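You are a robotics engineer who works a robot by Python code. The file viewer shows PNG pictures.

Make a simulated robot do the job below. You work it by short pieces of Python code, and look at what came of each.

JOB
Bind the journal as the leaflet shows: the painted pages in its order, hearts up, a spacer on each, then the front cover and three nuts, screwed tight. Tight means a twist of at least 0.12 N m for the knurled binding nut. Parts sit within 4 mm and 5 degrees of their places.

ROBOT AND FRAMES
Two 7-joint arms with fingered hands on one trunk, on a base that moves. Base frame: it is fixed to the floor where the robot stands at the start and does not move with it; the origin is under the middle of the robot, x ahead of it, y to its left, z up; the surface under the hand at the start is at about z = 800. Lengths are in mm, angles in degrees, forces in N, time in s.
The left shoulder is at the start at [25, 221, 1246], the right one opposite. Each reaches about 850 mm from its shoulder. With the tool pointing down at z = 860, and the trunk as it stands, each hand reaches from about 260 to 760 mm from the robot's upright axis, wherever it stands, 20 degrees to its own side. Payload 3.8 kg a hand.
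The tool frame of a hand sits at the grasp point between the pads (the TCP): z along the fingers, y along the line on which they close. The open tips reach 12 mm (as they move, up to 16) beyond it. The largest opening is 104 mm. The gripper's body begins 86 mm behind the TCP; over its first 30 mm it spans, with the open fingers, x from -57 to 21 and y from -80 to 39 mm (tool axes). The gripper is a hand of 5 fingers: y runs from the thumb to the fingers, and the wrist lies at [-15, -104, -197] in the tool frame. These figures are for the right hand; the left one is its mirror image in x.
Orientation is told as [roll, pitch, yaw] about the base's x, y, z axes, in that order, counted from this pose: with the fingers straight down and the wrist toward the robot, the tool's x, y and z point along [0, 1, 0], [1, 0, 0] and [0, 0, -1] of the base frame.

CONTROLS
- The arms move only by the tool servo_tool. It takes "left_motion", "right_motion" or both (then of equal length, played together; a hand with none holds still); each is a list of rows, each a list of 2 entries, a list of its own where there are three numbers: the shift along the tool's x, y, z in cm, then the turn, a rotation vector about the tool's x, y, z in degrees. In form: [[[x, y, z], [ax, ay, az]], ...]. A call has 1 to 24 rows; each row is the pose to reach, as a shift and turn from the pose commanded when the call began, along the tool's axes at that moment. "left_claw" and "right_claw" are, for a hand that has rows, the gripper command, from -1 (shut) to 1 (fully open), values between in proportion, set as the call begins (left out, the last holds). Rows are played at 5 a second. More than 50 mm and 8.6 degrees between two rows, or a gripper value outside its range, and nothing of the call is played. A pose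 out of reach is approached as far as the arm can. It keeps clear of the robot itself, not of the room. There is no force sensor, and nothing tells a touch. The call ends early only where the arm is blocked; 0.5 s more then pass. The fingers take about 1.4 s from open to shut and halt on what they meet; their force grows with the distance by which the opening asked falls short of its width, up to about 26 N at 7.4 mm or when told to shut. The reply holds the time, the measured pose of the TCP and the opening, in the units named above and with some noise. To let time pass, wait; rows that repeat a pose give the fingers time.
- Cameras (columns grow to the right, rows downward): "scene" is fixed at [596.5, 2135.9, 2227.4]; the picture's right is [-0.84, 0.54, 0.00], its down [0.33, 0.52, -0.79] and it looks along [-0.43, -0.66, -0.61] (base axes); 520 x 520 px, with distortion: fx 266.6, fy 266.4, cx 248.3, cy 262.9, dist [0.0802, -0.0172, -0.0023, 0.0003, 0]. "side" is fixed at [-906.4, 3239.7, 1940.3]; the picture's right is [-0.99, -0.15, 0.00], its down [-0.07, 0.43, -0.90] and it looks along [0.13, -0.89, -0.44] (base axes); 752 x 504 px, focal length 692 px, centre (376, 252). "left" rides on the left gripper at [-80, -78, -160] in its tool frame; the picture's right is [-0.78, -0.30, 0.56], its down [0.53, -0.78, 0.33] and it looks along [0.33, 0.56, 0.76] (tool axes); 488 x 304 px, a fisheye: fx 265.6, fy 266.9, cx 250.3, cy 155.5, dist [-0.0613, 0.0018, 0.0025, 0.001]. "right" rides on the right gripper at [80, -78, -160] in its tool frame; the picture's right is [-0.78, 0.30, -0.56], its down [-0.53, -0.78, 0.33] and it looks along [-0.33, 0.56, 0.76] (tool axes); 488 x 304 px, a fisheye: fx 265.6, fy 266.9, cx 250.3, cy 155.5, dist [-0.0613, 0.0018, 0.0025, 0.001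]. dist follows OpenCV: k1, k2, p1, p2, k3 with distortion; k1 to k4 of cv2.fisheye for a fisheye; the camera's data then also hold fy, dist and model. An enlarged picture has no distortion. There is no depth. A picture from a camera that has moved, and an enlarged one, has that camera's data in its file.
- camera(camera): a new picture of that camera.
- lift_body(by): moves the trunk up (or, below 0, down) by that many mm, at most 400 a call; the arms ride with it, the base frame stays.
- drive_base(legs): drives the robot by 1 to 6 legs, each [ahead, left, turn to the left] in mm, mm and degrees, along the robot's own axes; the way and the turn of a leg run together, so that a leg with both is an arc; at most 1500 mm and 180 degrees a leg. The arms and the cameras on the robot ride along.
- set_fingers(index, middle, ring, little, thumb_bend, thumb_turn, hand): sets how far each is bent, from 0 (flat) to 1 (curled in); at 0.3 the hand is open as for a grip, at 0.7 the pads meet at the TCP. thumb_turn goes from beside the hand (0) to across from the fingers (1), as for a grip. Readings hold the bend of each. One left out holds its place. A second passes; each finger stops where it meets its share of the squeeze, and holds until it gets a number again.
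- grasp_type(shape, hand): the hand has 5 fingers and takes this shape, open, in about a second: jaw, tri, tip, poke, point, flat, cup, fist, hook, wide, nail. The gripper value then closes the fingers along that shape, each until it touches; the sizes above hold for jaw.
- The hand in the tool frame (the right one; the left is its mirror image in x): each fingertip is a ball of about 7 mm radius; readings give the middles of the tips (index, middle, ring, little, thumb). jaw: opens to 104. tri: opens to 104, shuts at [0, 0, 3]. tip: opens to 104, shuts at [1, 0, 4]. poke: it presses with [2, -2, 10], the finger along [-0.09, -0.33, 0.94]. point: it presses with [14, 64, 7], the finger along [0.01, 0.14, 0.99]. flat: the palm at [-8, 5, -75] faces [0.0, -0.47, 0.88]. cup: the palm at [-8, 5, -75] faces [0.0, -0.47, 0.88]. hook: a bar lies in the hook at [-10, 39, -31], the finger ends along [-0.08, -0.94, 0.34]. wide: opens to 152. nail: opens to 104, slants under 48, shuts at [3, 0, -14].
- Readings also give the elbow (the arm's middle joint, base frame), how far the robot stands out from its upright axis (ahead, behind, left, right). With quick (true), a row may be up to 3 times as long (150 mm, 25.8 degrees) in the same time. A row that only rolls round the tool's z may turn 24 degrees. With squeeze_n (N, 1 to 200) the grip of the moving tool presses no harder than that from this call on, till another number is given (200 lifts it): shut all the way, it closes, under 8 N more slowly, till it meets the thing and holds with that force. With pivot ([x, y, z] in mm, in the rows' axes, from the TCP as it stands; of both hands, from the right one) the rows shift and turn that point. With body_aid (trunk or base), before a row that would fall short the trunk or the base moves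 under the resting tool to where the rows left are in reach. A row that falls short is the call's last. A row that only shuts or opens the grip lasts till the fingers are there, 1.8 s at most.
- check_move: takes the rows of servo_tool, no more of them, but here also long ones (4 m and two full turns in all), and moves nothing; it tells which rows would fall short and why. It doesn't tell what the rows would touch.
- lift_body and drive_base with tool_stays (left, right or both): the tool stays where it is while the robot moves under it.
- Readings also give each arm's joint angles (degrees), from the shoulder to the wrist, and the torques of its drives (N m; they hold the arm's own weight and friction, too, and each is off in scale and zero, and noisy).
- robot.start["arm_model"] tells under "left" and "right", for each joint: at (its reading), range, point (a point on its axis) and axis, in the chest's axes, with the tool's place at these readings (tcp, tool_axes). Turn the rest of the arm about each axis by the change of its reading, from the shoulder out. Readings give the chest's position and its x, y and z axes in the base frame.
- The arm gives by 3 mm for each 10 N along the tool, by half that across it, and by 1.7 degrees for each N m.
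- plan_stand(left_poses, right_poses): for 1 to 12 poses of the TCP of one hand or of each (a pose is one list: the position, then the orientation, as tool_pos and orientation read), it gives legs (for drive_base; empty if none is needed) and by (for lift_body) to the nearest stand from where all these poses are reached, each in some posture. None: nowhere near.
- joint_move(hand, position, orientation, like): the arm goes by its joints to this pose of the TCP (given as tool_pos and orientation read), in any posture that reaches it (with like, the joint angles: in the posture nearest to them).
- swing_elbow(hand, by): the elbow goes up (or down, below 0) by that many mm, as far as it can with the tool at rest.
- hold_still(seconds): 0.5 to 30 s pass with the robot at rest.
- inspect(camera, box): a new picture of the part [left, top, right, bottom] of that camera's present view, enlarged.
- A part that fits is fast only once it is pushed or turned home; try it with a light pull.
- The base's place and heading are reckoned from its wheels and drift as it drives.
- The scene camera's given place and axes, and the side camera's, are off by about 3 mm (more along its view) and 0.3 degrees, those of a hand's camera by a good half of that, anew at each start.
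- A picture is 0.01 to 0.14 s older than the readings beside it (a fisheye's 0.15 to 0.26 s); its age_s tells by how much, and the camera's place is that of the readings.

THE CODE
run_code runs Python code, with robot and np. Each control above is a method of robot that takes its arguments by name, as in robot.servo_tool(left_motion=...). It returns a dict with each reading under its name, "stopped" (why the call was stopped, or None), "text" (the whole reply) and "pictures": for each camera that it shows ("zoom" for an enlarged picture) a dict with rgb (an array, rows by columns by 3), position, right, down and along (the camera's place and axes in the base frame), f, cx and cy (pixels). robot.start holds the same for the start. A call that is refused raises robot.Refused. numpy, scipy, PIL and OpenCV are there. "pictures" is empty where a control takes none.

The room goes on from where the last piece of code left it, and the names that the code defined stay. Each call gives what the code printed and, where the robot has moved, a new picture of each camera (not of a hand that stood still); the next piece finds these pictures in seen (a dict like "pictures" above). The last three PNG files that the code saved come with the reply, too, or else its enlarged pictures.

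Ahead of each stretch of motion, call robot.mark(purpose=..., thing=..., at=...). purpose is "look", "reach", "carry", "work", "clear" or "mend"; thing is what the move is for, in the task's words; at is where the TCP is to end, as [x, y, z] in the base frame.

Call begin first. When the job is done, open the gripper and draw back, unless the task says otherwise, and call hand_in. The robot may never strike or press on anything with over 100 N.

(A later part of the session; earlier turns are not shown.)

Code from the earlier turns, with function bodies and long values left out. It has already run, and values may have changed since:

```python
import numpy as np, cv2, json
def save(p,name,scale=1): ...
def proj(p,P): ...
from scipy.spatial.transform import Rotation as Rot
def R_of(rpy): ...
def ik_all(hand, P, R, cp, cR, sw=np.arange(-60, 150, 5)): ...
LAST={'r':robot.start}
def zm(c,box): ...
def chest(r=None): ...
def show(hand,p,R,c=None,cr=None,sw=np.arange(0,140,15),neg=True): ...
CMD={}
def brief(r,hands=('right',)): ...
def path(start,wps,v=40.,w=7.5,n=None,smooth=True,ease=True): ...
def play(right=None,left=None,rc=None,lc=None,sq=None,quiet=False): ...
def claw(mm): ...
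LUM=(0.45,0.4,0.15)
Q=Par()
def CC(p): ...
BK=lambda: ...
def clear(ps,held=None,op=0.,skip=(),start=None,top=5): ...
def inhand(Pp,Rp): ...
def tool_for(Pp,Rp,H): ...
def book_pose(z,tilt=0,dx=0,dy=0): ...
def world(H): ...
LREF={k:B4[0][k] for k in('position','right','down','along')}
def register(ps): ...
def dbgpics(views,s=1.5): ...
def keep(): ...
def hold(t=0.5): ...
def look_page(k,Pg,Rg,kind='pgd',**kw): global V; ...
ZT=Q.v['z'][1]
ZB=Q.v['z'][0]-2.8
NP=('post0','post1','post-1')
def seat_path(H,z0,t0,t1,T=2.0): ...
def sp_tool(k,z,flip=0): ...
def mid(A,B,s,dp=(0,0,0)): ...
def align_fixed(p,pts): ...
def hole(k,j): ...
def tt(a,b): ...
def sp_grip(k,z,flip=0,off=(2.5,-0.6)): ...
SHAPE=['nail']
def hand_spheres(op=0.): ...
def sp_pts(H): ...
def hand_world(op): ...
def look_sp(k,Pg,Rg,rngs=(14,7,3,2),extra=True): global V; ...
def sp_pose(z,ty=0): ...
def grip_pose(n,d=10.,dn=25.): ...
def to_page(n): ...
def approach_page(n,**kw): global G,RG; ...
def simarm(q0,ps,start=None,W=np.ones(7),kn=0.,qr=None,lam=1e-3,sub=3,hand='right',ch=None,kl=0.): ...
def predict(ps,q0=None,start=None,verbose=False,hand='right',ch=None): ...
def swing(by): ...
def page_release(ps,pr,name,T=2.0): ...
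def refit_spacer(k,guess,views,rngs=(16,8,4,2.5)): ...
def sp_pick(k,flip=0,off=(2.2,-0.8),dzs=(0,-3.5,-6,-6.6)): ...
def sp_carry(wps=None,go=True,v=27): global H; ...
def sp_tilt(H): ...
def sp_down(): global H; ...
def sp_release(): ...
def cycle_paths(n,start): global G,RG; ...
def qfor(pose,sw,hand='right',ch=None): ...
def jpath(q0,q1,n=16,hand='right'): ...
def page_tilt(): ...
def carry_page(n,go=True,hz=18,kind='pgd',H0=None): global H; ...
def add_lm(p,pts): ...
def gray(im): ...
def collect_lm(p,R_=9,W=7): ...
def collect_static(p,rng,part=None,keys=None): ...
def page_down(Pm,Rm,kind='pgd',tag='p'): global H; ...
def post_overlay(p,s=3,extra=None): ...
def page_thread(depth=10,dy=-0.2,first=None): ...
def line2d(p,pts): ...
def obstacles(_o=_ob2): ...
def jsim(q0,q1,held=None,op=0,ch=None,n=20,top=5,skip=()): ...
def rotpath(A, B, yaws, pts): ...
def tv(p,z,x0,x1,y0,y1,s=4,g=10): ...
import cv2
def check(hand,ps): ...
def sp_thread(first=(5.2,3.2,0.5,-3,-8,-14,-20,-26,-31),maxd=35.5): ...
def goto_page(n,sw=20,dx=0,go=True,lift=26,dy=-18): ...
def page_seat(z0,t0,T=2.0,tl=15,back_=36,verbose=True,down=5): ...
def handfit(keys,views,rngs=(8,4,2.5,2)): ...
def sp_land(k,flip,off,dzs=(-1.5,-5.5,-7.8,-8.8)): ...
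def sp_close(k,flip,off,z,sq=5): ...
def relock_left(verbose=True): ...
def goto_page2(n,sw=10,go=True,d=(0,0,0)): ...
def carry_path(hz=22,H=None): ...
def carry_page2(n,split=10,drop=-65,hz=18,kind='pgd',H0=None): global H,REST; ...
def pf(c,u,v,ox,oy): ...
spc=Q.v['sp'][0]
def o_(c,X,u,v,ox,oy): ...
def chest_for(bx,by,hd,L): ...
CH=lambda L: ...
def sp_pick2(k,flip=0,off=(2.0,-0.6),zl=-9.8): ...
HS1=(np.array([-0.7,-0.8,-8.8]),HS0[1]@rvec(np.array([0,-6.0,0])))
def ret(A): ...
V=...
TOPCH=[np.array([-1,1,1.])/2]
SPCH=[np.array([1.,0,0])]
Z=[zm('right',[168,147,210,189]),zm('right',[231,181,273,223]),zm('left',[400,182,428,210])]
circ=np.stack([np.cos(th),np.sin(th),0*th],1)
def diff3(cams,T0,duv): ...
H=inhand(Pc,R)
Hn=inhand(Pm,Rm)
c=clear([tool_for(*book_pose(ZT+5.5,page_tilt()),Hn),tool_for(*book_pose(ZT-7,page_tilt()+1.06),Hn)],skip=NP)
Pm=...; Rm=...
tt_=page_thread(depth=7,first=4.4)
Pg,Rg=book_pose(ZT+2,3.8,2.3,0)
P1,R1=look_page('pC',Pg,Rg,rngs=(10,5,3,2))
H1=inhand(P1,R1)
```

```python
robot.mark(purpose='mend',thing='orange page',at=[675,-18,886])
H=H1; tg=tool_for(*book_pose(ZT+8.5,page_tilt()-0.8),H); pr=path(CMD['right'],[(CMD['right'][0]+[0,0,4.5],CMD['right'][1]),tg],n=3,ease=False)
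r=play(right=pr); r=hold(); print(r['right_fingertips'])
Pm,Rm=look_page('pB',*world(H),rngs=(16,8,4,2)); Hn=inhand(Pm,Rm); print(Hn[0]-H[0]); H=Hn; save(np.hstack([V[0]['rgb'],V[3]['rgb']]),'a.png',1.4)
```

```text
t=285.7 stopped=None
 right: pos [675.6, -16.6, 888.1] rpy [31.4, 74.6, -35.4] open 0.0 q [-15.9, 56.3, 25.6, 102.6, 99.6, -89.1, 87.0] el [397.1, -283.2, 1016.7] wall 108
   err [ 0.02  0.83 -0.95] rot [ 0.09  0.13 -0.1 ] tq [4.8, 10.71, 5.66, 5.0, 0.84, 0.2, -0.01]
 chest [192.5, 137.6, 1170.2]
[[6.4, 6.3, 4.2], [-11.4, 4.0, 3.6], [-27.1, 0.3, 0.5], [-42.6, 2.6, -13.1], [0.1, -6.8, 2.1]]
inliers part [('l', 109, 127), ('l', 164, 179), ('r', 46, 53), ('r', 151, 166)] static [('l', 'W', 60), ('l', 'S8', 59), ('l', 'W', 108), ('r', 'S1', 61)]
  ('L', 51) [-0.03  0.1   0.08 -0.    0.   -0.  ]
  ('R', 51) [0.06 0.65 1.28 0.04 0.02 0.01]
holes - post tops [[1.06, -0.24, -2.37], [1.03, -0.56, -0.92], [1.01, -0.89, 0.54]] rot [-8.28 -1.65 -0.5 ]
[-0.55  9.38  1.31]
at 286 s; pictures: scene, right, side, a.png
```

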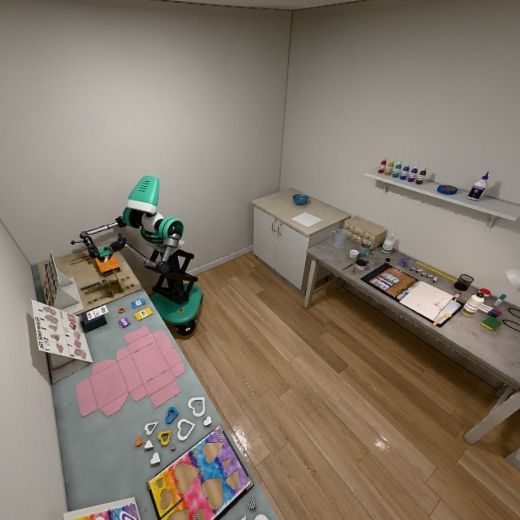

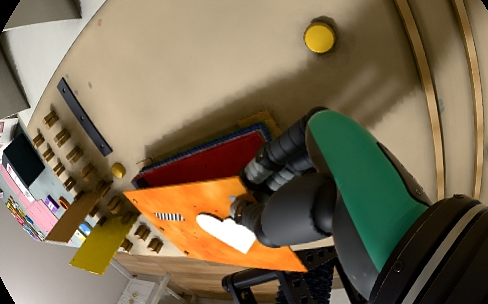

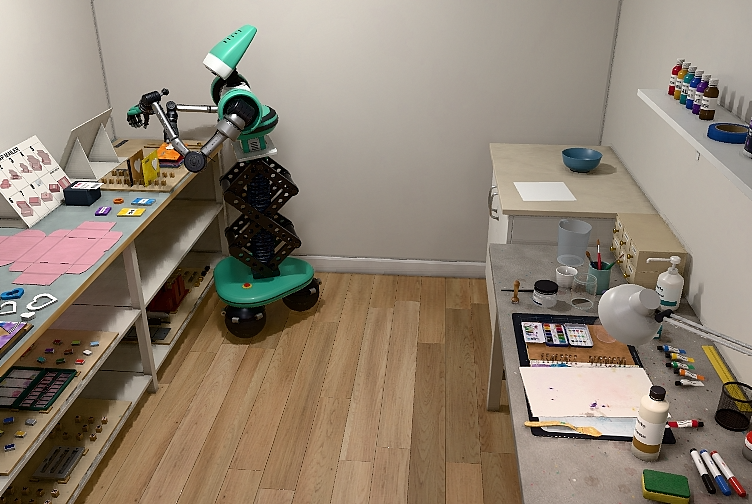

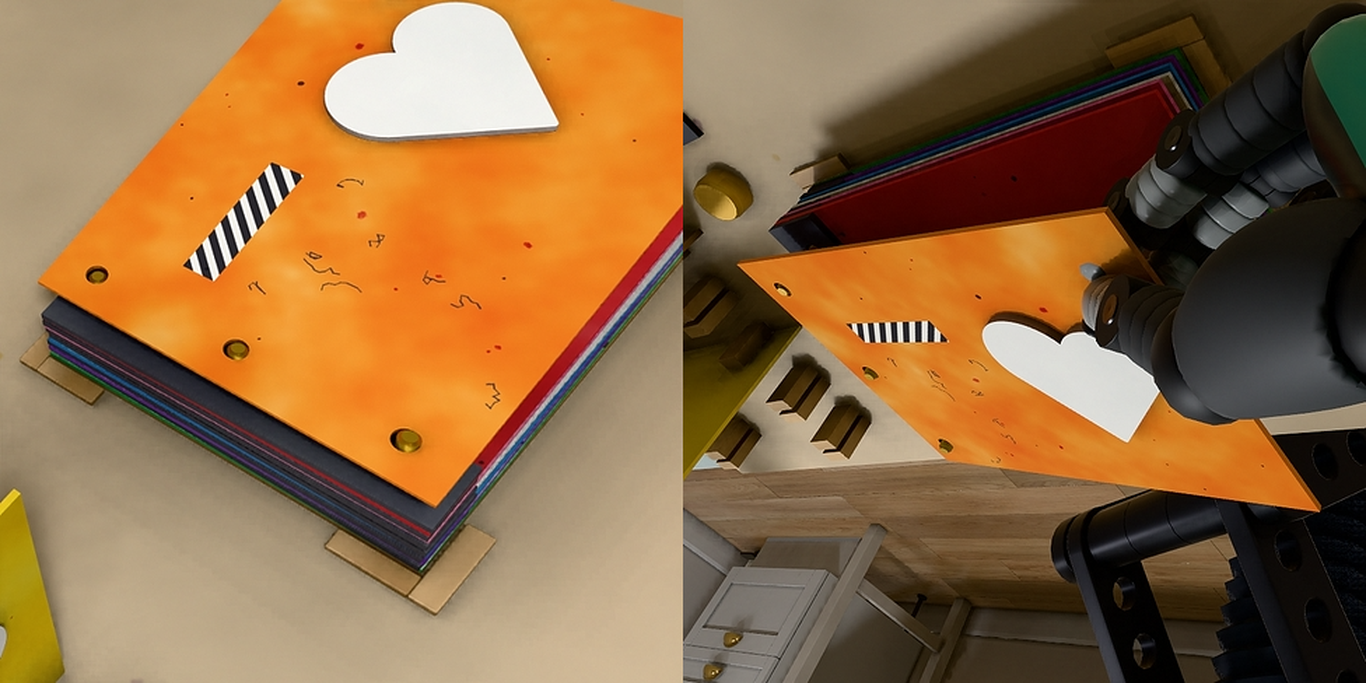

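```python
robot.mark(purpose='carry',thing='orange page',at=[675,-18,883])
r=play(right=[tool_for(*book_pose(ZT+a,t,-0.2,-0.2),H) for a,t in((-2.5,8.3),(-5,8.4),(-7.5,8.6))]); print(r['right_fingertips'])
save(zm('left',[355,150,440,235]),'b.png',1.6)
ps,pr=page_seat(ZT-7.5,8.6,tl=2,back_=35)
```

```text
t=287.2 stopped=None
 right: pos [676.5, -15.7, 881.5] rpy [27.3, 75.4, -38.9] open 0.0 q [-14.2, 57.2, 23.0, 100.9, 100.0, -89.3, 86.7] el [403.8, -285.8, 1018.7] wall 105
   err [ 0.53  0.96 -0.74] rot [ 0.15 -0.25 -0.01] tq [5.47, 10.72, 5.74, 4.9, 0.87, 0.05, -0.07]
 chest [192.5, 137.6, 1170.2]
[[6.4, 6.3, 4.2], [-11.4, 4.0, 3.6], [-27.1, 0.3, 0.5], [-42.6, 2.6, -13.1], [0.1, -6.8, 2.1]]
tilt 10.781634081739503 z 882.9588419716965
clear: part-spine 2@2.0, part-stack 5@2.0, hand-stack 12@0.2, hand-board 35@0.2, part-board 36@2.0
clear: hand-stack 5@1.0, hand-board 29@6.0, hand-N2 37@6.0, hand-rails 42@6.0, hand-wall 98@6.0
predict: margin 23 (joint 6, row 8) wall 99 elbow z min 1020 max step 1 end [-17  59  27  99  98 -92  85] [ 402 -292 1027]
at 287 s; pictures: scene, right, side, b.png
```

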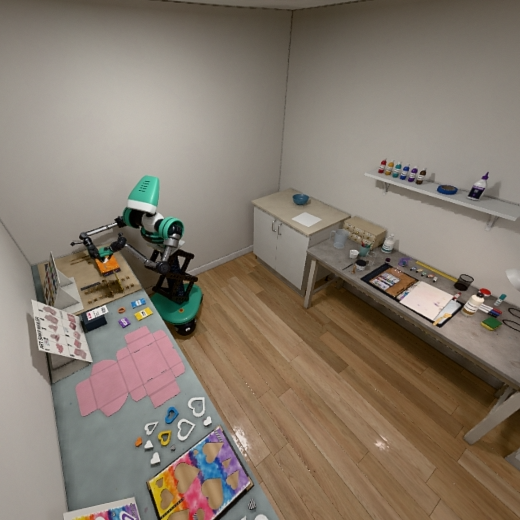

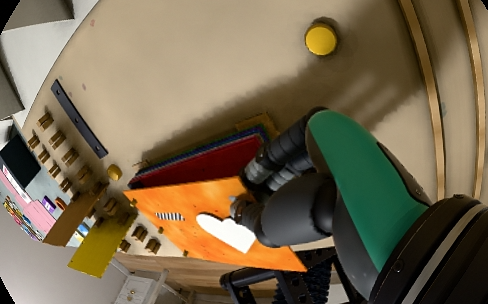

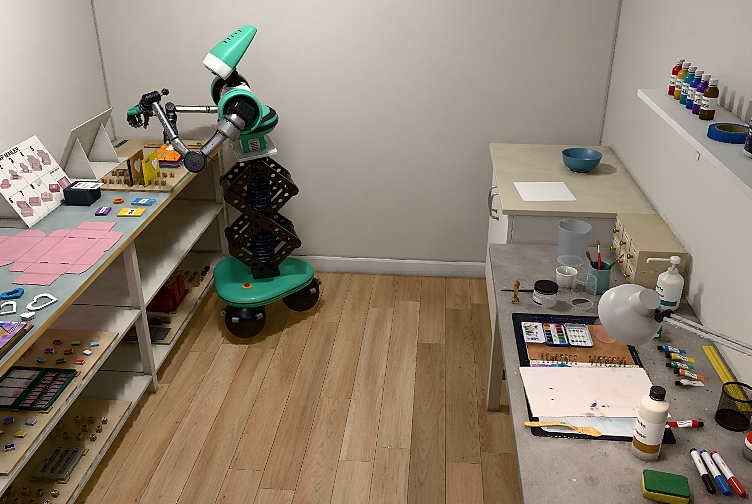

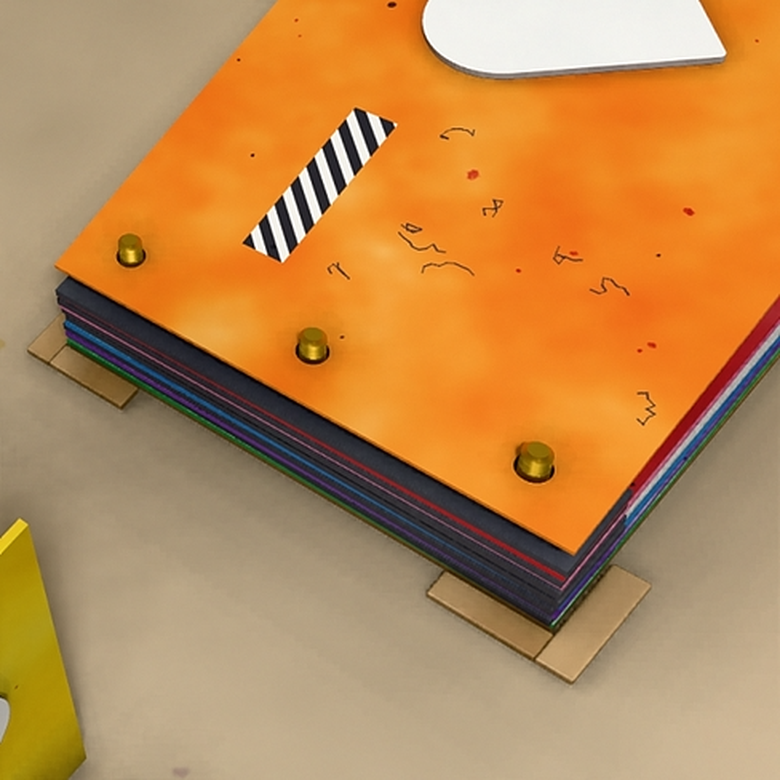

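```python
page_release(ps,pr,'orange page')
Q.v['S8h']=np.array([1041.8,-202.5,91.7])
S8w=Q.v['S8'].copy()
A=CMD['right']
for z in(960,1010):
    for dx in(-30,-50,-70):
        g=sp_grip('S8',z); hov=(g[0]+[dx,10,0],g[1]); so=[x for x in ik_all('right',*hov,*chest(),sw=[45]) if x[1][5]<0 and x[1][1]<100]
        print(z,dx,so[0][1].round() if so else None)
for L in(190,205,220):
    print(L); show('right',*sp_grip('S8',ZB-11),*CH(L),sw=np.array([30,60])); show('left',*CMD['left'],*CH(L),sw=np.array([20,40]))
```

```text
t=289.5 stopped=None
 right: pos [678.8, -49.6, 876.5] rpy [15.8, 72.4, -50.0] open 15.6 q [-17.9, 59.4, 26.6, 98.9, 98.7, -91.1, 84.9] el [402.5, -293.0, 1031.6] wall 98
   err [0.47 0.8  0.17] rot [-0.04  0.12 -0.05] tq [4.87, 11.09, 5.39, 4.07, 0.81, 0.04, -0.09]
 chest [192.3, 137.5, 1170.5]
960 -30 [ 74.  52. -28.  35.  50. -64.  -7.]
960 -50 [ 63.  56. -19.  48.  48. -68.  -2.]
960 -70 [ 53.  57. -10.  58.  47. -71.   1.]
1010 -30 [ 82.  53. -34.  33.  51. -68.  -6.]
1010 -50 [ 71.  57. -24.  47.  49. -72.  -2.]
1010 -70 [ 61.  60. -16.  57.  49. -76.   1.]
190
   30 [ 80  48 -13  26  40 -61 -16] m 24 el [ 620 -141  986] wall 237
   60 [ 85  55 -46  26  67 -56 -11] m 24 el [ 616 -156 1002] wall 222
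   20 [  75    5  -17  113   58 -108   22] m 7 el [401 497 927] wall 888
   40 [ 82  21 -29 113  72 -93  28] m 22 el [368 564 963] wall 957
205
   30 [ 79  50 -11  31  39 -64 -14] m 29 el [ 620 -146  967] wall 232
   60 [ 86  57 -45  31  66 -58  -9] m 29 el [ 614 -165  987] wall 213
   20 [  79    4  -17  112   59 -109   23] m 6 el [411 499 924] wall 889
   40 [ 86  20 -28 112  73 -95  29] m 20 el [377 565 959] wall 957
220
   30 [ 79  51 -10  34  39 -67 -13] m 32 el [ 621 -149  951] wall 228
   60 [ 87  59 -45  34  65 -60  -7] m 32 el [ 614 -171  974] wall 207
   20 [  83    3  -17  110   60 -110   24] m 5 el [420 500 921] wall 889
   40 [ 89  19 -28 110  74 -96  30] m 19 el [385 566 956] wall 957
at 290 s; pictures: scene, right, side, a.png
```

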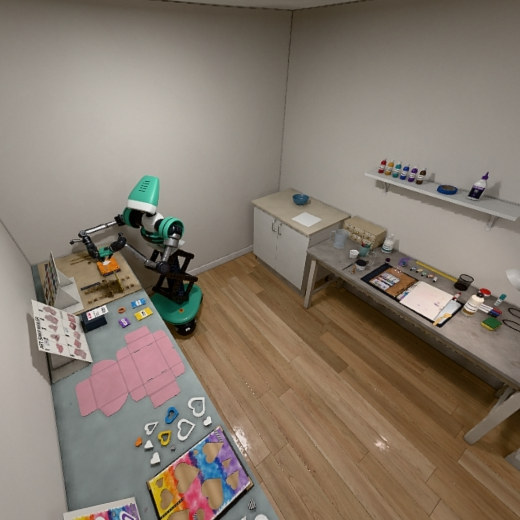

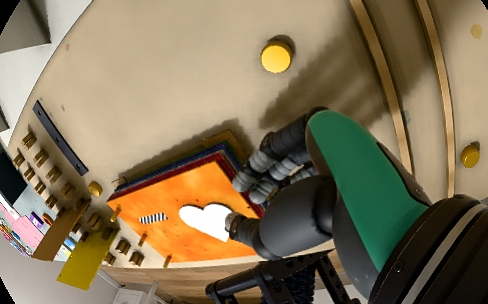

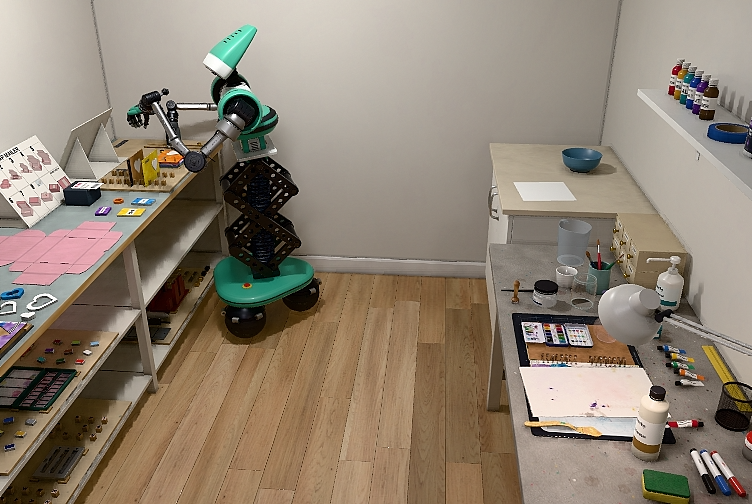

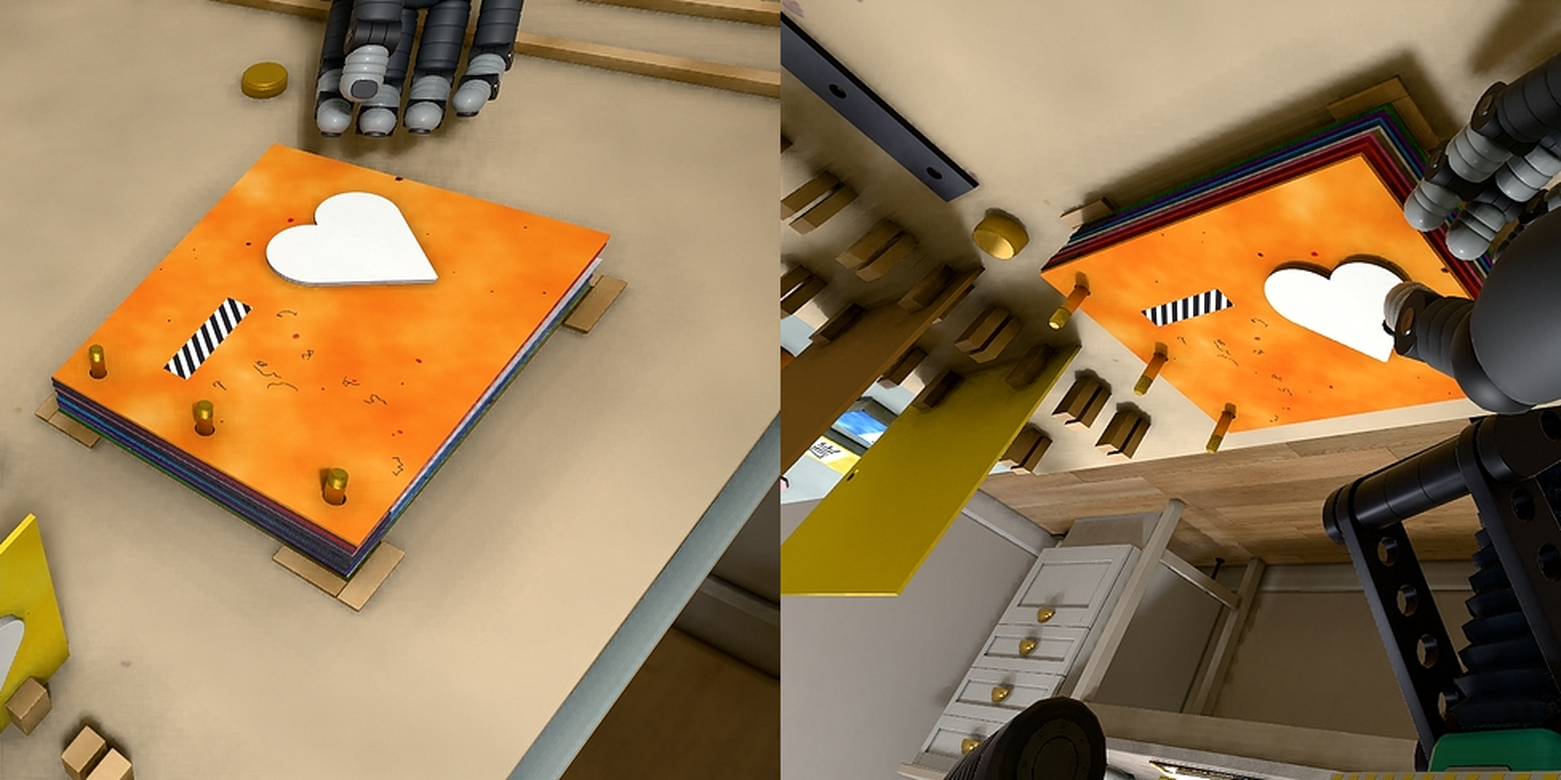

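```python
Q.v['S8']=np.array([1041.8,-202.5,91.7])
A=CMD['right']; g=sp_grip('S8',1010); hov=(g[0]+[-48,8,0],g[1])
w=mid(A,hov,.45,(14,12,0)); pr=path(A,[w,hov],v=33,w=7.8); print(len(pr)); o=predict(pr); c=clear(pr,op=16)
if c>10 and o['w']>=96 and check('right',pr):
    robot.mark(purpose='reach',thing='spacer',at=[1042,-204,805])
    r=play(right=pr)
    r=robot.lift_body(by=-135,tool_stays='left'); LAST['r']=r; CMD['right']=(hov[0]+[0,0,-135],hov[1]); brief(r); print(r['stopped'],r['left_tool_pos'],r['left_joint angles'],r['left_elbow'],r['stands out'])
    show('right',*sp_grip('S8',ZB-11),sw=np.array([30,60]))
```

```text
14
predict: margin 21 (joint 6, row 6) wall 96 elbow z min 1041 max step 14 end [ 73  57 -28  45  51 -71  -2] [ 574 -191 1122]
clear: hand-stack 17@0.2, hand-board 31@0.2, hand-N2 32@1.0, hand-rails 43@0.2, hand-wall 78@14.0
check 14 every row is in reach
t=292.8 stopped=None
 right: pos [994.3, -198.0, 1008.0] rpy [0.1, 0.0, 1.8] open 15.6 q [72.9, 57.1, -26.9, 45.5, 50.7, -71.6, -2.4] el [573.9, -189.0, 1121.7] wall 192
   err [-0.17 -1.02 -2.  ] rot [0.1 0.  0.1] tq [13.64, 6.08, 3.47, 6.69, 0.13, 0.79, 0.0]
 chest [192.5, 137.6, 1170.4]
t=295.4 stopped=None
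 right: pos [994.3, -197.4, 876.4] rpy [0.1, -0.1, 1.7] open 15.6 q [64.9, 60.6, -2.7, 63.9, 46.5, -81.7, -0.8] el [594.4, -199.2, 933.3] wall 180
   err [-0.17 -0.42  1.4 ] rot [ 0.1 -0.1  0. ] tq [12.05, 9.61, 3.34, 5.9, 0.07, 0.81, -0.09]
 chest [241.9, 163.2, 1022.9]
None [621.6, 321.1, 1081.8] [84.9, 2.6, -16.1, 112.2, 59.9, -111.9, 25.8] [433.5, 500.1, 922.3] [636.0, 393.0, 331.0, 713.0]
   30 [ 76  51  -6  40  39 -69 -12] m 38 el [ 623 -152  939] wall 226
   60 [ 84  61 -41  40  64 -62  -6] m 38 el [ 614 -179  967] wall 200
at 295 s; pictures: scene, right, side
```

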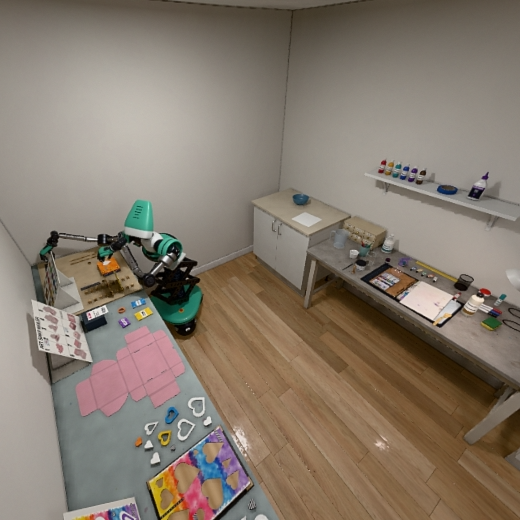

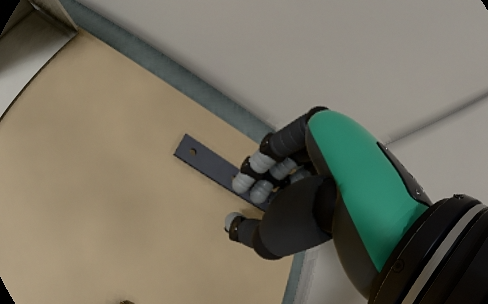

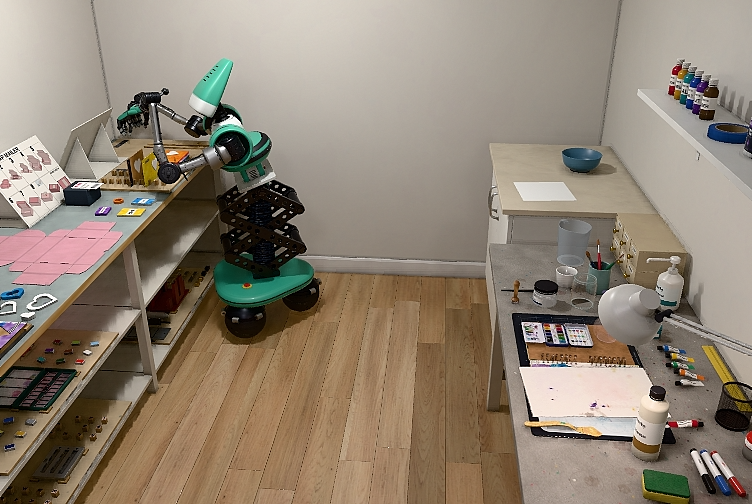

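```python
r=robot.grasp_type(shape='nail',hand='right'); LAST['r']=r; SHAPE[0]='nail'
tgp=sp_grip('S8',ZB+3,0,(2.0,-0.8))
d=path(CMD['right'],[(tgp[0]+[-10,1,26],tgp[1]),tgp],v=16)
print(len(d)); c1=clear(d[:3],op=97); c2=clear(d[3:],op=40,start=d[2]); o=predict(d+[sp_grip('S8',ZB-9)])
if min(c1,c2)>5 and check('right',d+[sp_grip('S8',ZB-12)]):
    r=play(right=d,rc=claw(34)); r=hold(); print(r['right_fingertips'],r['right_opening'])
    V=[zm('right',[140,110,320,290])]; register(V)
    save(tv(V[0],ZB+2.8,1000,1100,-240,-120,6),'a.png')
```

```text
7
clear: hand-board 46@3.0, hand-rails 65@2.5, hand-wall 71@3.0, hand-leaflet 110@0.2, hand-N2 175@0.2
clear: hand-board 9@4.0, hand-wall 67@4.0, hand-rails 88@0.2, hand-leaflet 115@0.2, hand-easel 195@0.2
predict: margin 34 (joint 6, row 1) wall 188 elbow z min 935 max step 5 end [ 76  53  -9  41  42 -69 -11] [ 621 -156  941]
check 8 every row is in reach
t=298.4 stopped=None
 right: pos [1043.0, -205.0, 817.3] rpy [0.1, 0.0, 1.7] open 33.4 q [78.4, 52.7, -9.8, 40.4, 40.8, -70.1, -10.9] el [622.1, -156.8, 947.2] wall 221
   err [ 0.34 -0.52 -0.36] rot [0.1 0.  0. ] tq [14.13, 6.66, 1.74, 6.83, 0.15, 0.77, -0.11]
 chest [241.9, 163.1, 1023.0]
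[[0.8, 24.1, -13.3], [-8.8, -4.8, -47.4], [-25.0, -6.9, -54.7], [-36.3, -7.7, -61.8], [0.0, -25.5, -14.6]] 33.4
at 299 s; pictures: scene, right, side, a.png
```

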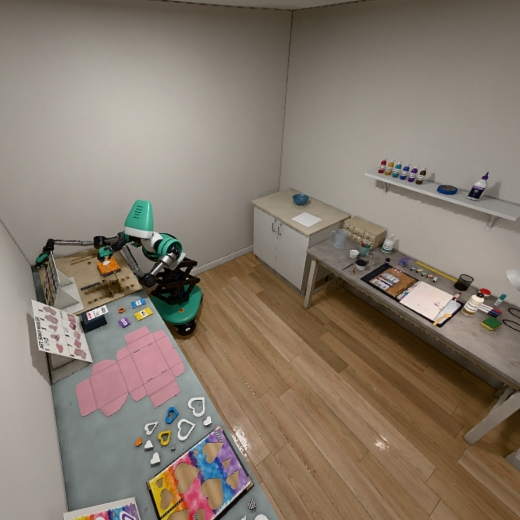

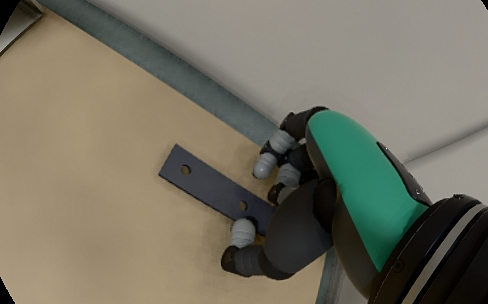

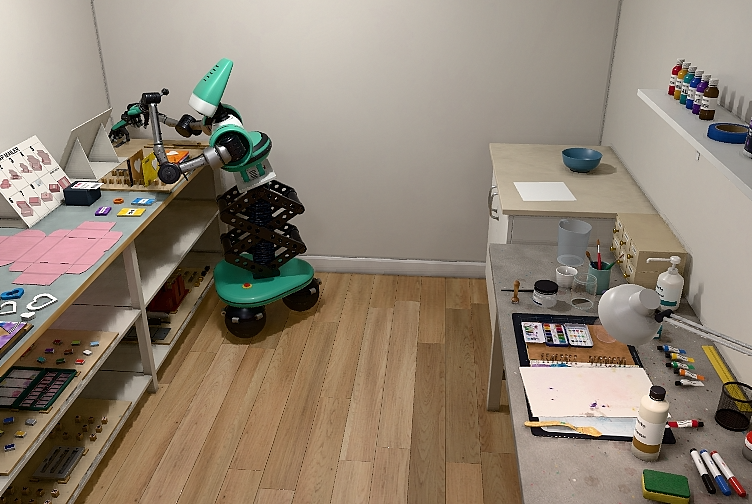

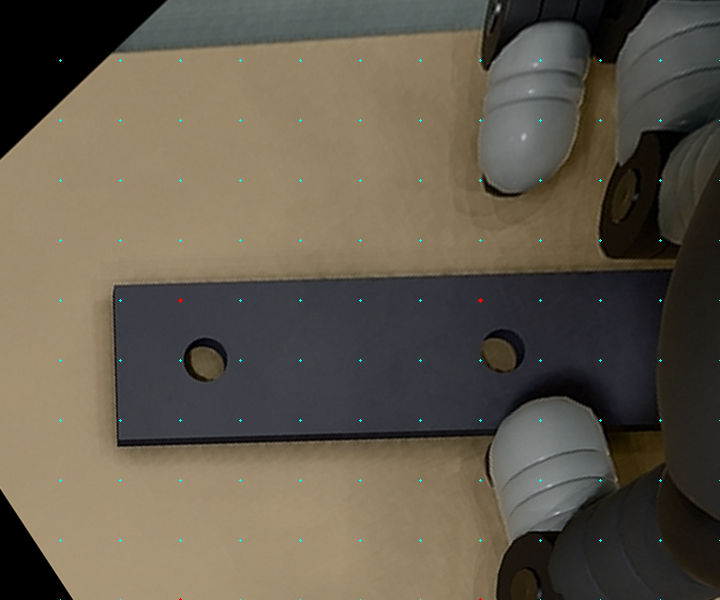

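```python
Q.v['S8']=np.array([1041.9,-204.0,91.6])
ok=sp_pick2('S8',off=(1.4,-0.6),zl=-10.8)
A=CMD['right']
for p,y in(((930,-150,885),22),((900,-120,890),35),((870,-80,890),50)):
    B=(np.array(p,float),R_of([0,0,y])); w=mid(A,B,.35,(0,0,18)); pr=path(A,[w,B],v=27,w=7.2); print(p,len(pr)); predict(pr); show('right',*B,*CH(0),sw=np.array([45]))
```

```text
t=300.1 stopped=None
 right: pos [1042.4, -205.4, 807.2] rpy [0.0, -0.2, 1.7] open 34.1 q [76.6, 52.6, -9.1, 40.4, 41.3, -68.6, -11.0] el [620.2, -155.4, 941.6] wall 223
   err [-0.14 -0.02  3.34] rot [ 0.01 -0.2   0.1 ] tq [11.06, 5.37, 0.26, 5.07, -0.02, 0.11, -0.14]
 chest [241.8, 162.8, 1023.1]
[[3.5, 18.0, -13.3], [-8.8, -4.8, -47.4], [-25.0, -6.9, -54.7], [-36.3, -7.7, -61.8], [2.1, -20.2, -14.9]] 24.9
[[2.9, 17.4, -12.6], [-8.7, -3.8, -53.5], [-24.9, -7.0, -62.1], [-35.9, -7.0, -66.0], [2.8, -18.5, -14.5]] 20.1
(930, -150, 885) 7
predict: margin 27 (joint 6, row 7) wall 157 elbow z min 911 max step 8 end [ 45  63  13  82  61 -88 -10] [ 559 -224  911]
   45 [ 33  48  -4  55  57 -58 -23] m 53 el [ 510 -197 1090] wall 188
(900, -120, 890) 8
predict: margin 23 (joint 6, row 8) wall 157 elbow z min 902 max step 9 end [ 42  62  18  88  68 -92 -18] [ 553 -225  902]
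   45 [ 27  48   0  64  62 -63 -33] m 52 el [ 494 -205 1078] wall 181
(870, -80, 890) 10
predict: margin 18 (joint 6, row 10) wall 163 elbow z min 893 max step 8 end [ 41  60  18  92  75 -97 -26] [ 553 -219  893]
   45 [ 24  47   1  69  68 -69 -44] m 46 el [ 487 -204 1070] wall 182
at 302 s; pictures: scene, right, side, a.png
```

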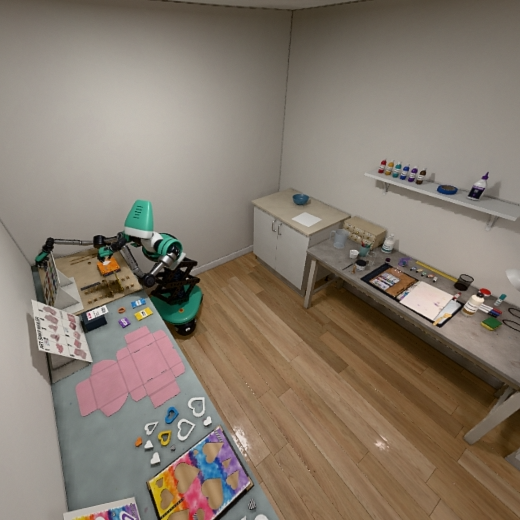

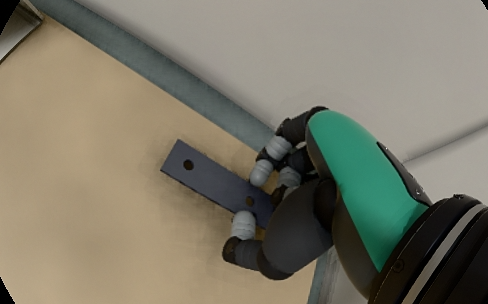

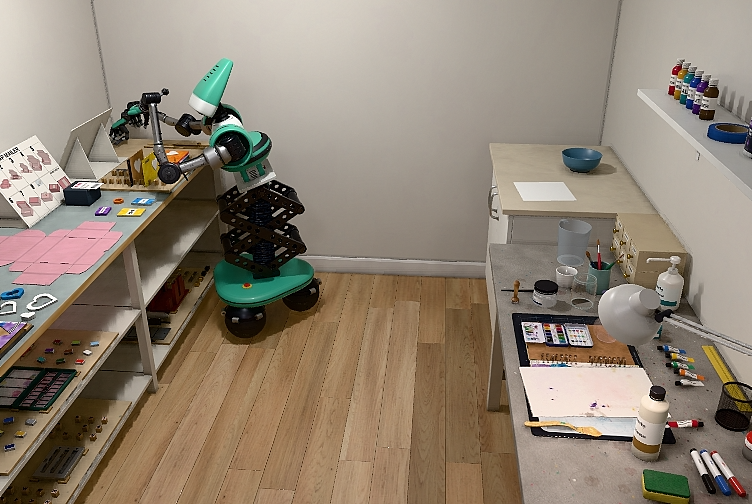

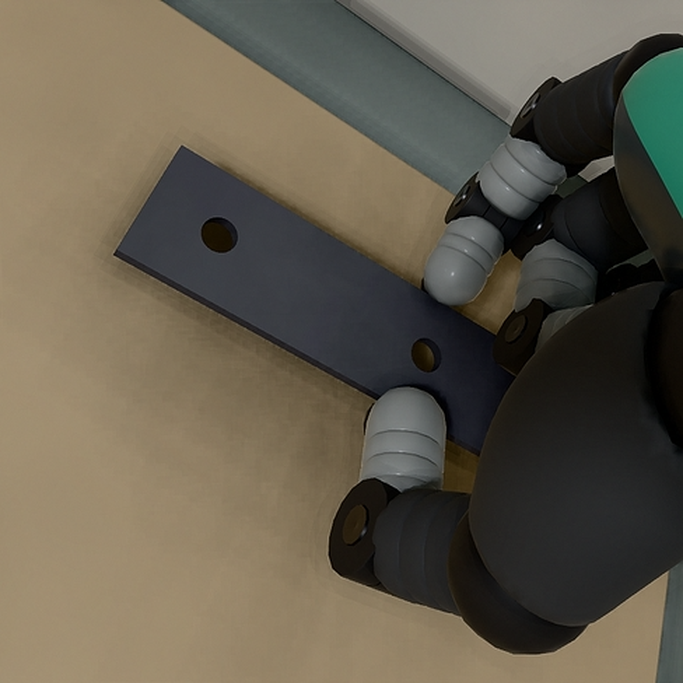

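```python
B=(np.array([938,-155,885.]),R_of([0,0,22])); w=mid(A,B,.35,(0,0,18)); pr=path(A,[w,B],v=27,w=7.2)
if clear(pr,sp_pts(HS1),op=21)>8 and check('right',pr):
    r=play(right=pr)
    r=robot.lift_body(by=210,tool_stays='both'); LAST['r']=r; brief(r); print(r['stopped'],r['left_tool_pos'],r['right_opening'],r['trunk travel left (down, up)'])
    wps=[(np.array(p,float),R_of([0,0,y])) for p,y in [((850,-35,890),60),((705,90,892),88)]]; sp_carry(wps,go=False,v=30)
    save(relock_left(),'b.png')
```

```text
clear: part-board 15@0.2, hand-board 22@0.2, part-wall 65@0.2, hand-wall 67@0.2, hand-rails 73@7.0
check 7 every row is in reach
t=303.8 stopped=None
 right: pos [938.3, -153.7, 884.7] rpy [-0.1, -0.1, 21.7] open 20.1 q [48.1, 62.8, 11.3, 79.7, 60.7, -87.8, -11.5] el [562.1, -222.7, 914.0] wall 159
   err [ 0.3  1.3 -0.3] rot [-0.06 -0.13 -0.3 ] tq [10.8, 12.14, 4.69, 5.55, 0.34, 0.61, 0.02]
 chest [242.3, 162.2, 1022.7]
t=307.5 stopped=None
 right: pos [936.3, -153.5, 883.9] rpy [0.1, 0.2, 22.1] open 20.1 q [36.6, 45.2, -0.1, 50.7, 52.6, -59.6, -27.6] el [518.3, -181.4, 1088.9] wall 203
   err [-1.7  1.5 -1.1] rot [0.02 0.22 0.1 ] tq [12.9, 11.03, 3.1, 7.64, 0.43, 0.64, -0.05]
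 chest [175.3, 129.7, 1244.6]
None [620.5, 322.1, 1080.0] 20.1 [-318.0, 138.0]
clear: part-post-1 8@16.0, part-post0 11@16.0, part-post1 14@16.0, hand-post0 16@16.0, part-stack 24@16.0, part-spine 24@16.0
predict: margin 33 (joint 4, row 16) wall 191 elbow z min 1013 max step 5 end [  8  38 -12 111  68 -79 -45] [ 424 -193 1013]
left shot [ 0.43 -0.13 -2.95 -0.18  0.01 -0.12] was [ 0.3  -1.03 -0.4  -0.02  0.03 -0.07] raw-ref [-2.1  0.3 -1.1] [('P', 28, 34), ('P', 30, 37), ('P', 25, 28), ('S1', 21, 23), ('W', 72, 72), ('P', 27, 30), ('P', 29, 31), ('P', 32, 36), ('W', 36, 60)] [('top', 151, 189), ('top', 96, 105)] top [-1.03  0.93  0.18 -0.06 -0.2   0.5 ]
at 308 s; pictures: scene, right, side, b.png
```

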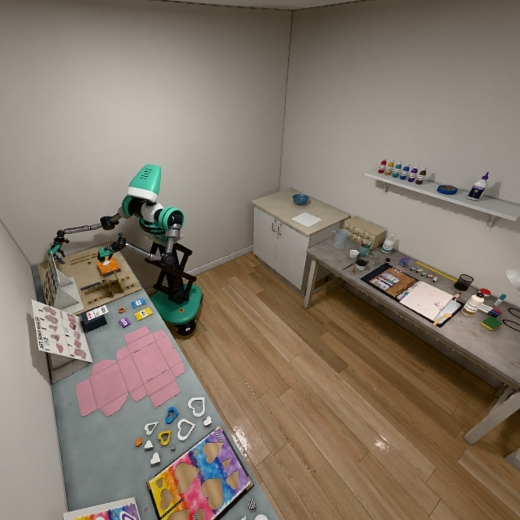

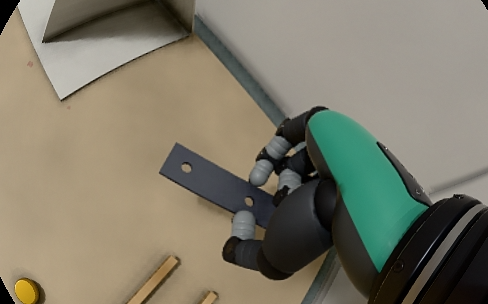

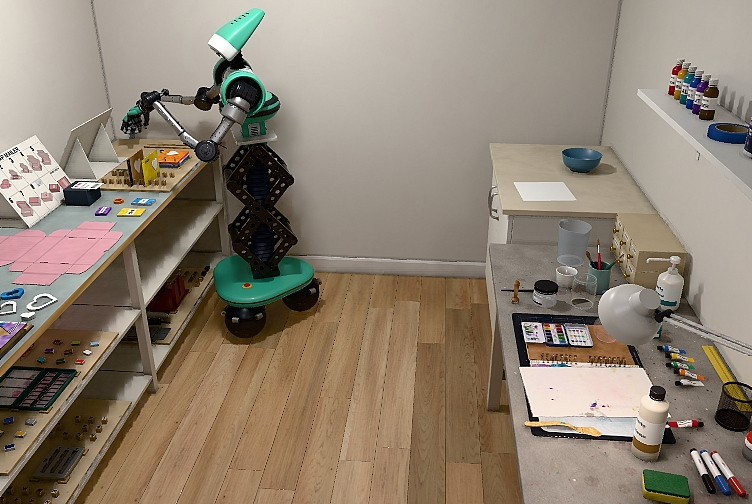

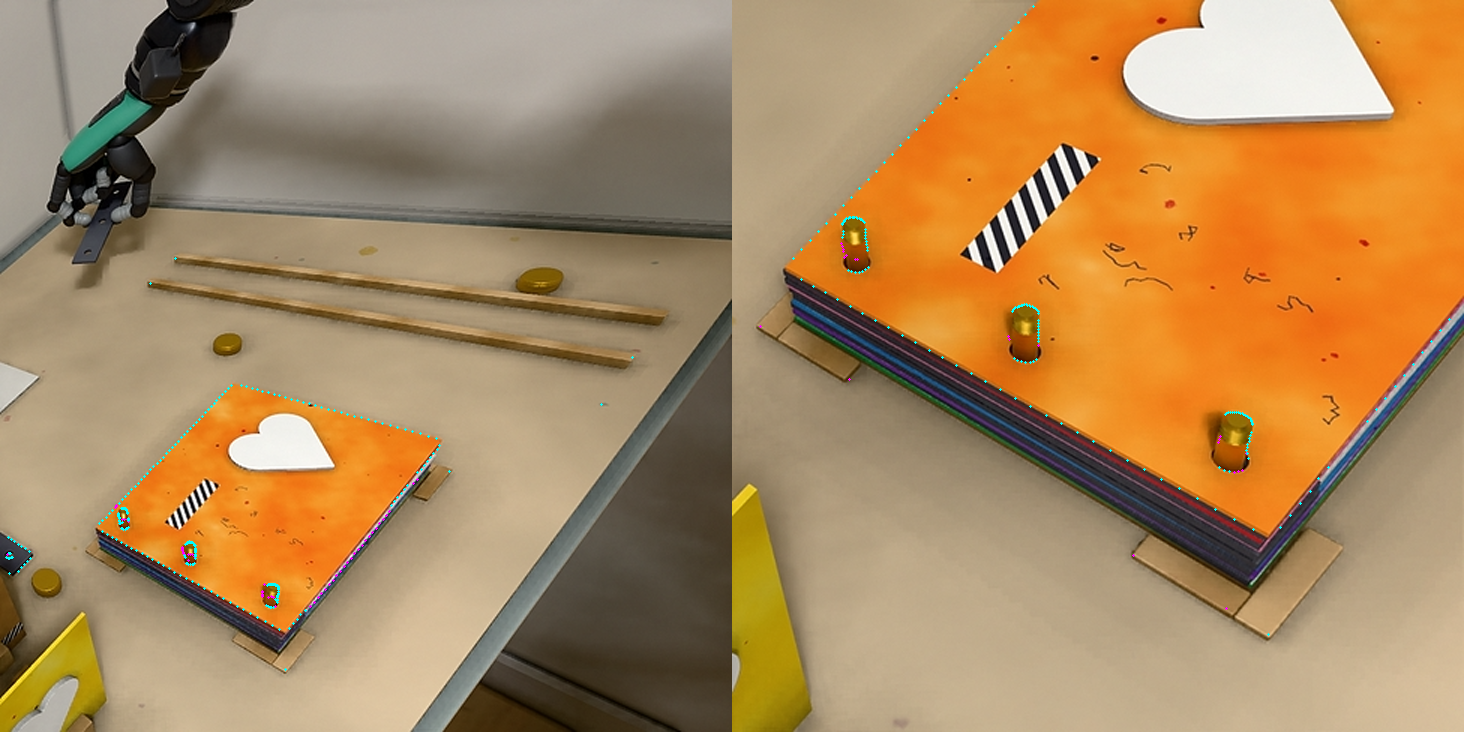

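```python
SPCH[0]=np.array(LUM); TOPCH[0]=np.array([-1,-0.2,1.2])/2
res=sp_carry(wps,v=30)
if res:
    e=sp_down(); print(e)
def closeups():
    global Z
    Z=[zm('right',[165,145,207,187]),zm('right',[228,180,270,222]),zm('left',[400,182,428,210])]
    for z,vv in zip(Z,(V[2],V[2],V[0])):
        if z['cam']=='left': z.update(LREF); z.pop('_M',None)
        z['sid']=vv['sid']
    P,R=world(H); b,Rb=BK(); ims=[]
    for z in Z:
        c=CC(z); im=z['rgb'].copy()
        for j in(-1,0):
            for X,col in((np.array([*(b+Rb[:,0]*j*spc)[:2],ZT])+2*circ,(0,255,0)),((np.array([j*spc,0,0])+3.62*circ)@R.T+P,(0,255,255))):
                for u,v in proj(c,X)[::3]: cv2.circle(im,(int(round(u-.5)),int(round(v-.5))),0,col,-1)
        ims.append(im)
    T0=np.array([*(b-Rb[:,0]*spc)[:2],ZT]); Hc=np.array([-spc,0,0])@R.T+P; out=[]
    for z,im,hw in((Z[0],ims[0],60),(Z[2],ims[2],45)):
        u,v=np.round((proj(CC(z),T0)[0]+proj(CC(z),Hc)[0])/2).astype(int); print('origin',u-hw,v-hw,'scale',360/hw,'tip',(proj(CC(z),T0)[0]-[u-hw,v-hw])*360/hw,'hole',(proj(CC(z),Hc)[0]-[u-hw,v-hw])*360/hw)
        out.append(cv2.resize(im[v-hw:v+hw,u-hw:u+hw],(720,720),interpolation=cv2.INTER_CUBIC))
    save(np.hstack(out),'b.png')
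closeups()
```

```text
clear: part-post-1 8@16.0, part-post0 11@16.0, part-post1 14@16.0, hand-post0 16@16.0, part-stack 24@16.0, part-spine 24@16.0
predict: margin 33 (joint 4, row 16) wall 191 elbow z min 1013 max step 5 end [  8  38 -12 111  68 -79 -45] [ 424 -193 1013]
check 16 every row is in reach
t=311.3 stopped=None
 right: pos [627.6, 137.3, 873.0] rpy [2.5, -0.1, 93.7] open 20.1 q [7.8, 38.8, -11.8, 110.8, 68.1, -78.5, -44.6] el [424.4, -192.2, 1013.0] wall 197
   err [0.84 2.01 0.93] rot [0.1  0.01 0.04] tq [9.26, 5.69, 3.98, 6.23, 0.73, 0.35, -0.05]
 chest [175.1, 129.7, 1244.7]
[[2.9, 17.1, -14.1], [-8.6, -3.1, -57.9], [-24.4, -4.4, -63.9], [-36.9, -6.1, -68.5], [2.4, -21.0, -13.4]] 20.1
inliers [('l', 'top', 43, 45), ('l', 'sA', 50, 61), ('l', 'top', 95, 97), ('l', 'sA', 57, 62), ('r', 'top', 14, 14), ('r', 'sA', 74, 76), ('r', 'top', 44, 44), ('r', 'sA', 76, 81)] static 124
  ('L', 54) [-0.01 -0.21  0.59 -0.   -0.02 -0.02]
  ('R', 54) [ 2.93 -0.8   0.94 -0.   -0.07 -0.06]
  top [-0.32  0.44 -0.47 -0.08  0.03  0.42]
  sd [0.21 0.48 0.71 0.81 0.3  0.18]
holes - post tops [[0.66, -0.74, 8.23], [0.22, -0.09, 14.85], [-0.23, 0.56, 21.48]] rot [ 1.61 -7.63  0.85]
in hand [-0.88 -0.89 -9.66] [  1.59 -10.13   0.89]
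[[3.7, 16.9, -12.8], [-8.6, -3.1, -57.9], [-24.4, -4.4, -63.9], [-36.9, -6.1, -68.5], [2.6, -20.1, -13.5]]
inliers [('l', 'top', 40, 41), ('l', 'sB', 45, 69), ('l', 'top', 92, 94), ('l', 'sB', 55, 77), ('r', 'top', 15, 15), ('r', 'sB', 64, 69), ('r', 'top', 43, 43), ('r', 'sB', 67, 71)] static 112
  ('L', 55) [-0.05 -0.1   0.27  0.03 -0.02  0.01]
  ('R', 55) [ 1.88  0.5   0.17  0.01 -0.03 -0.08]
  top [-0.33  0.49 -0.28 -0.07 -0.1   0.47]
  sd [0.21 0.48 0.72 0.97 0.31 0.17]
holes - post tops [[-0.07, 0.46, 4.71], [-0.11, 0.57, 6.68], [-0.15, 0.69, 8.65]] rot [-1.01 -2.27  0.11]
holes - post tops [[-0.07, 0.46, 4.71], [-0.11, 0.57, 6.68], [-0.15, 0.69, 8.65]] rot [-1.01 -2.27  0.11]
0.6872433915489982
origin 184 224 scale 6.0 tip [321.93 419.97] hole [398.11 297.77]
origin 283 273 scale 8.0 tip [352.09 408.67] hole [367.78 319.28]
at 313 s; pictures: scene, right, side, a.png, b.png
```

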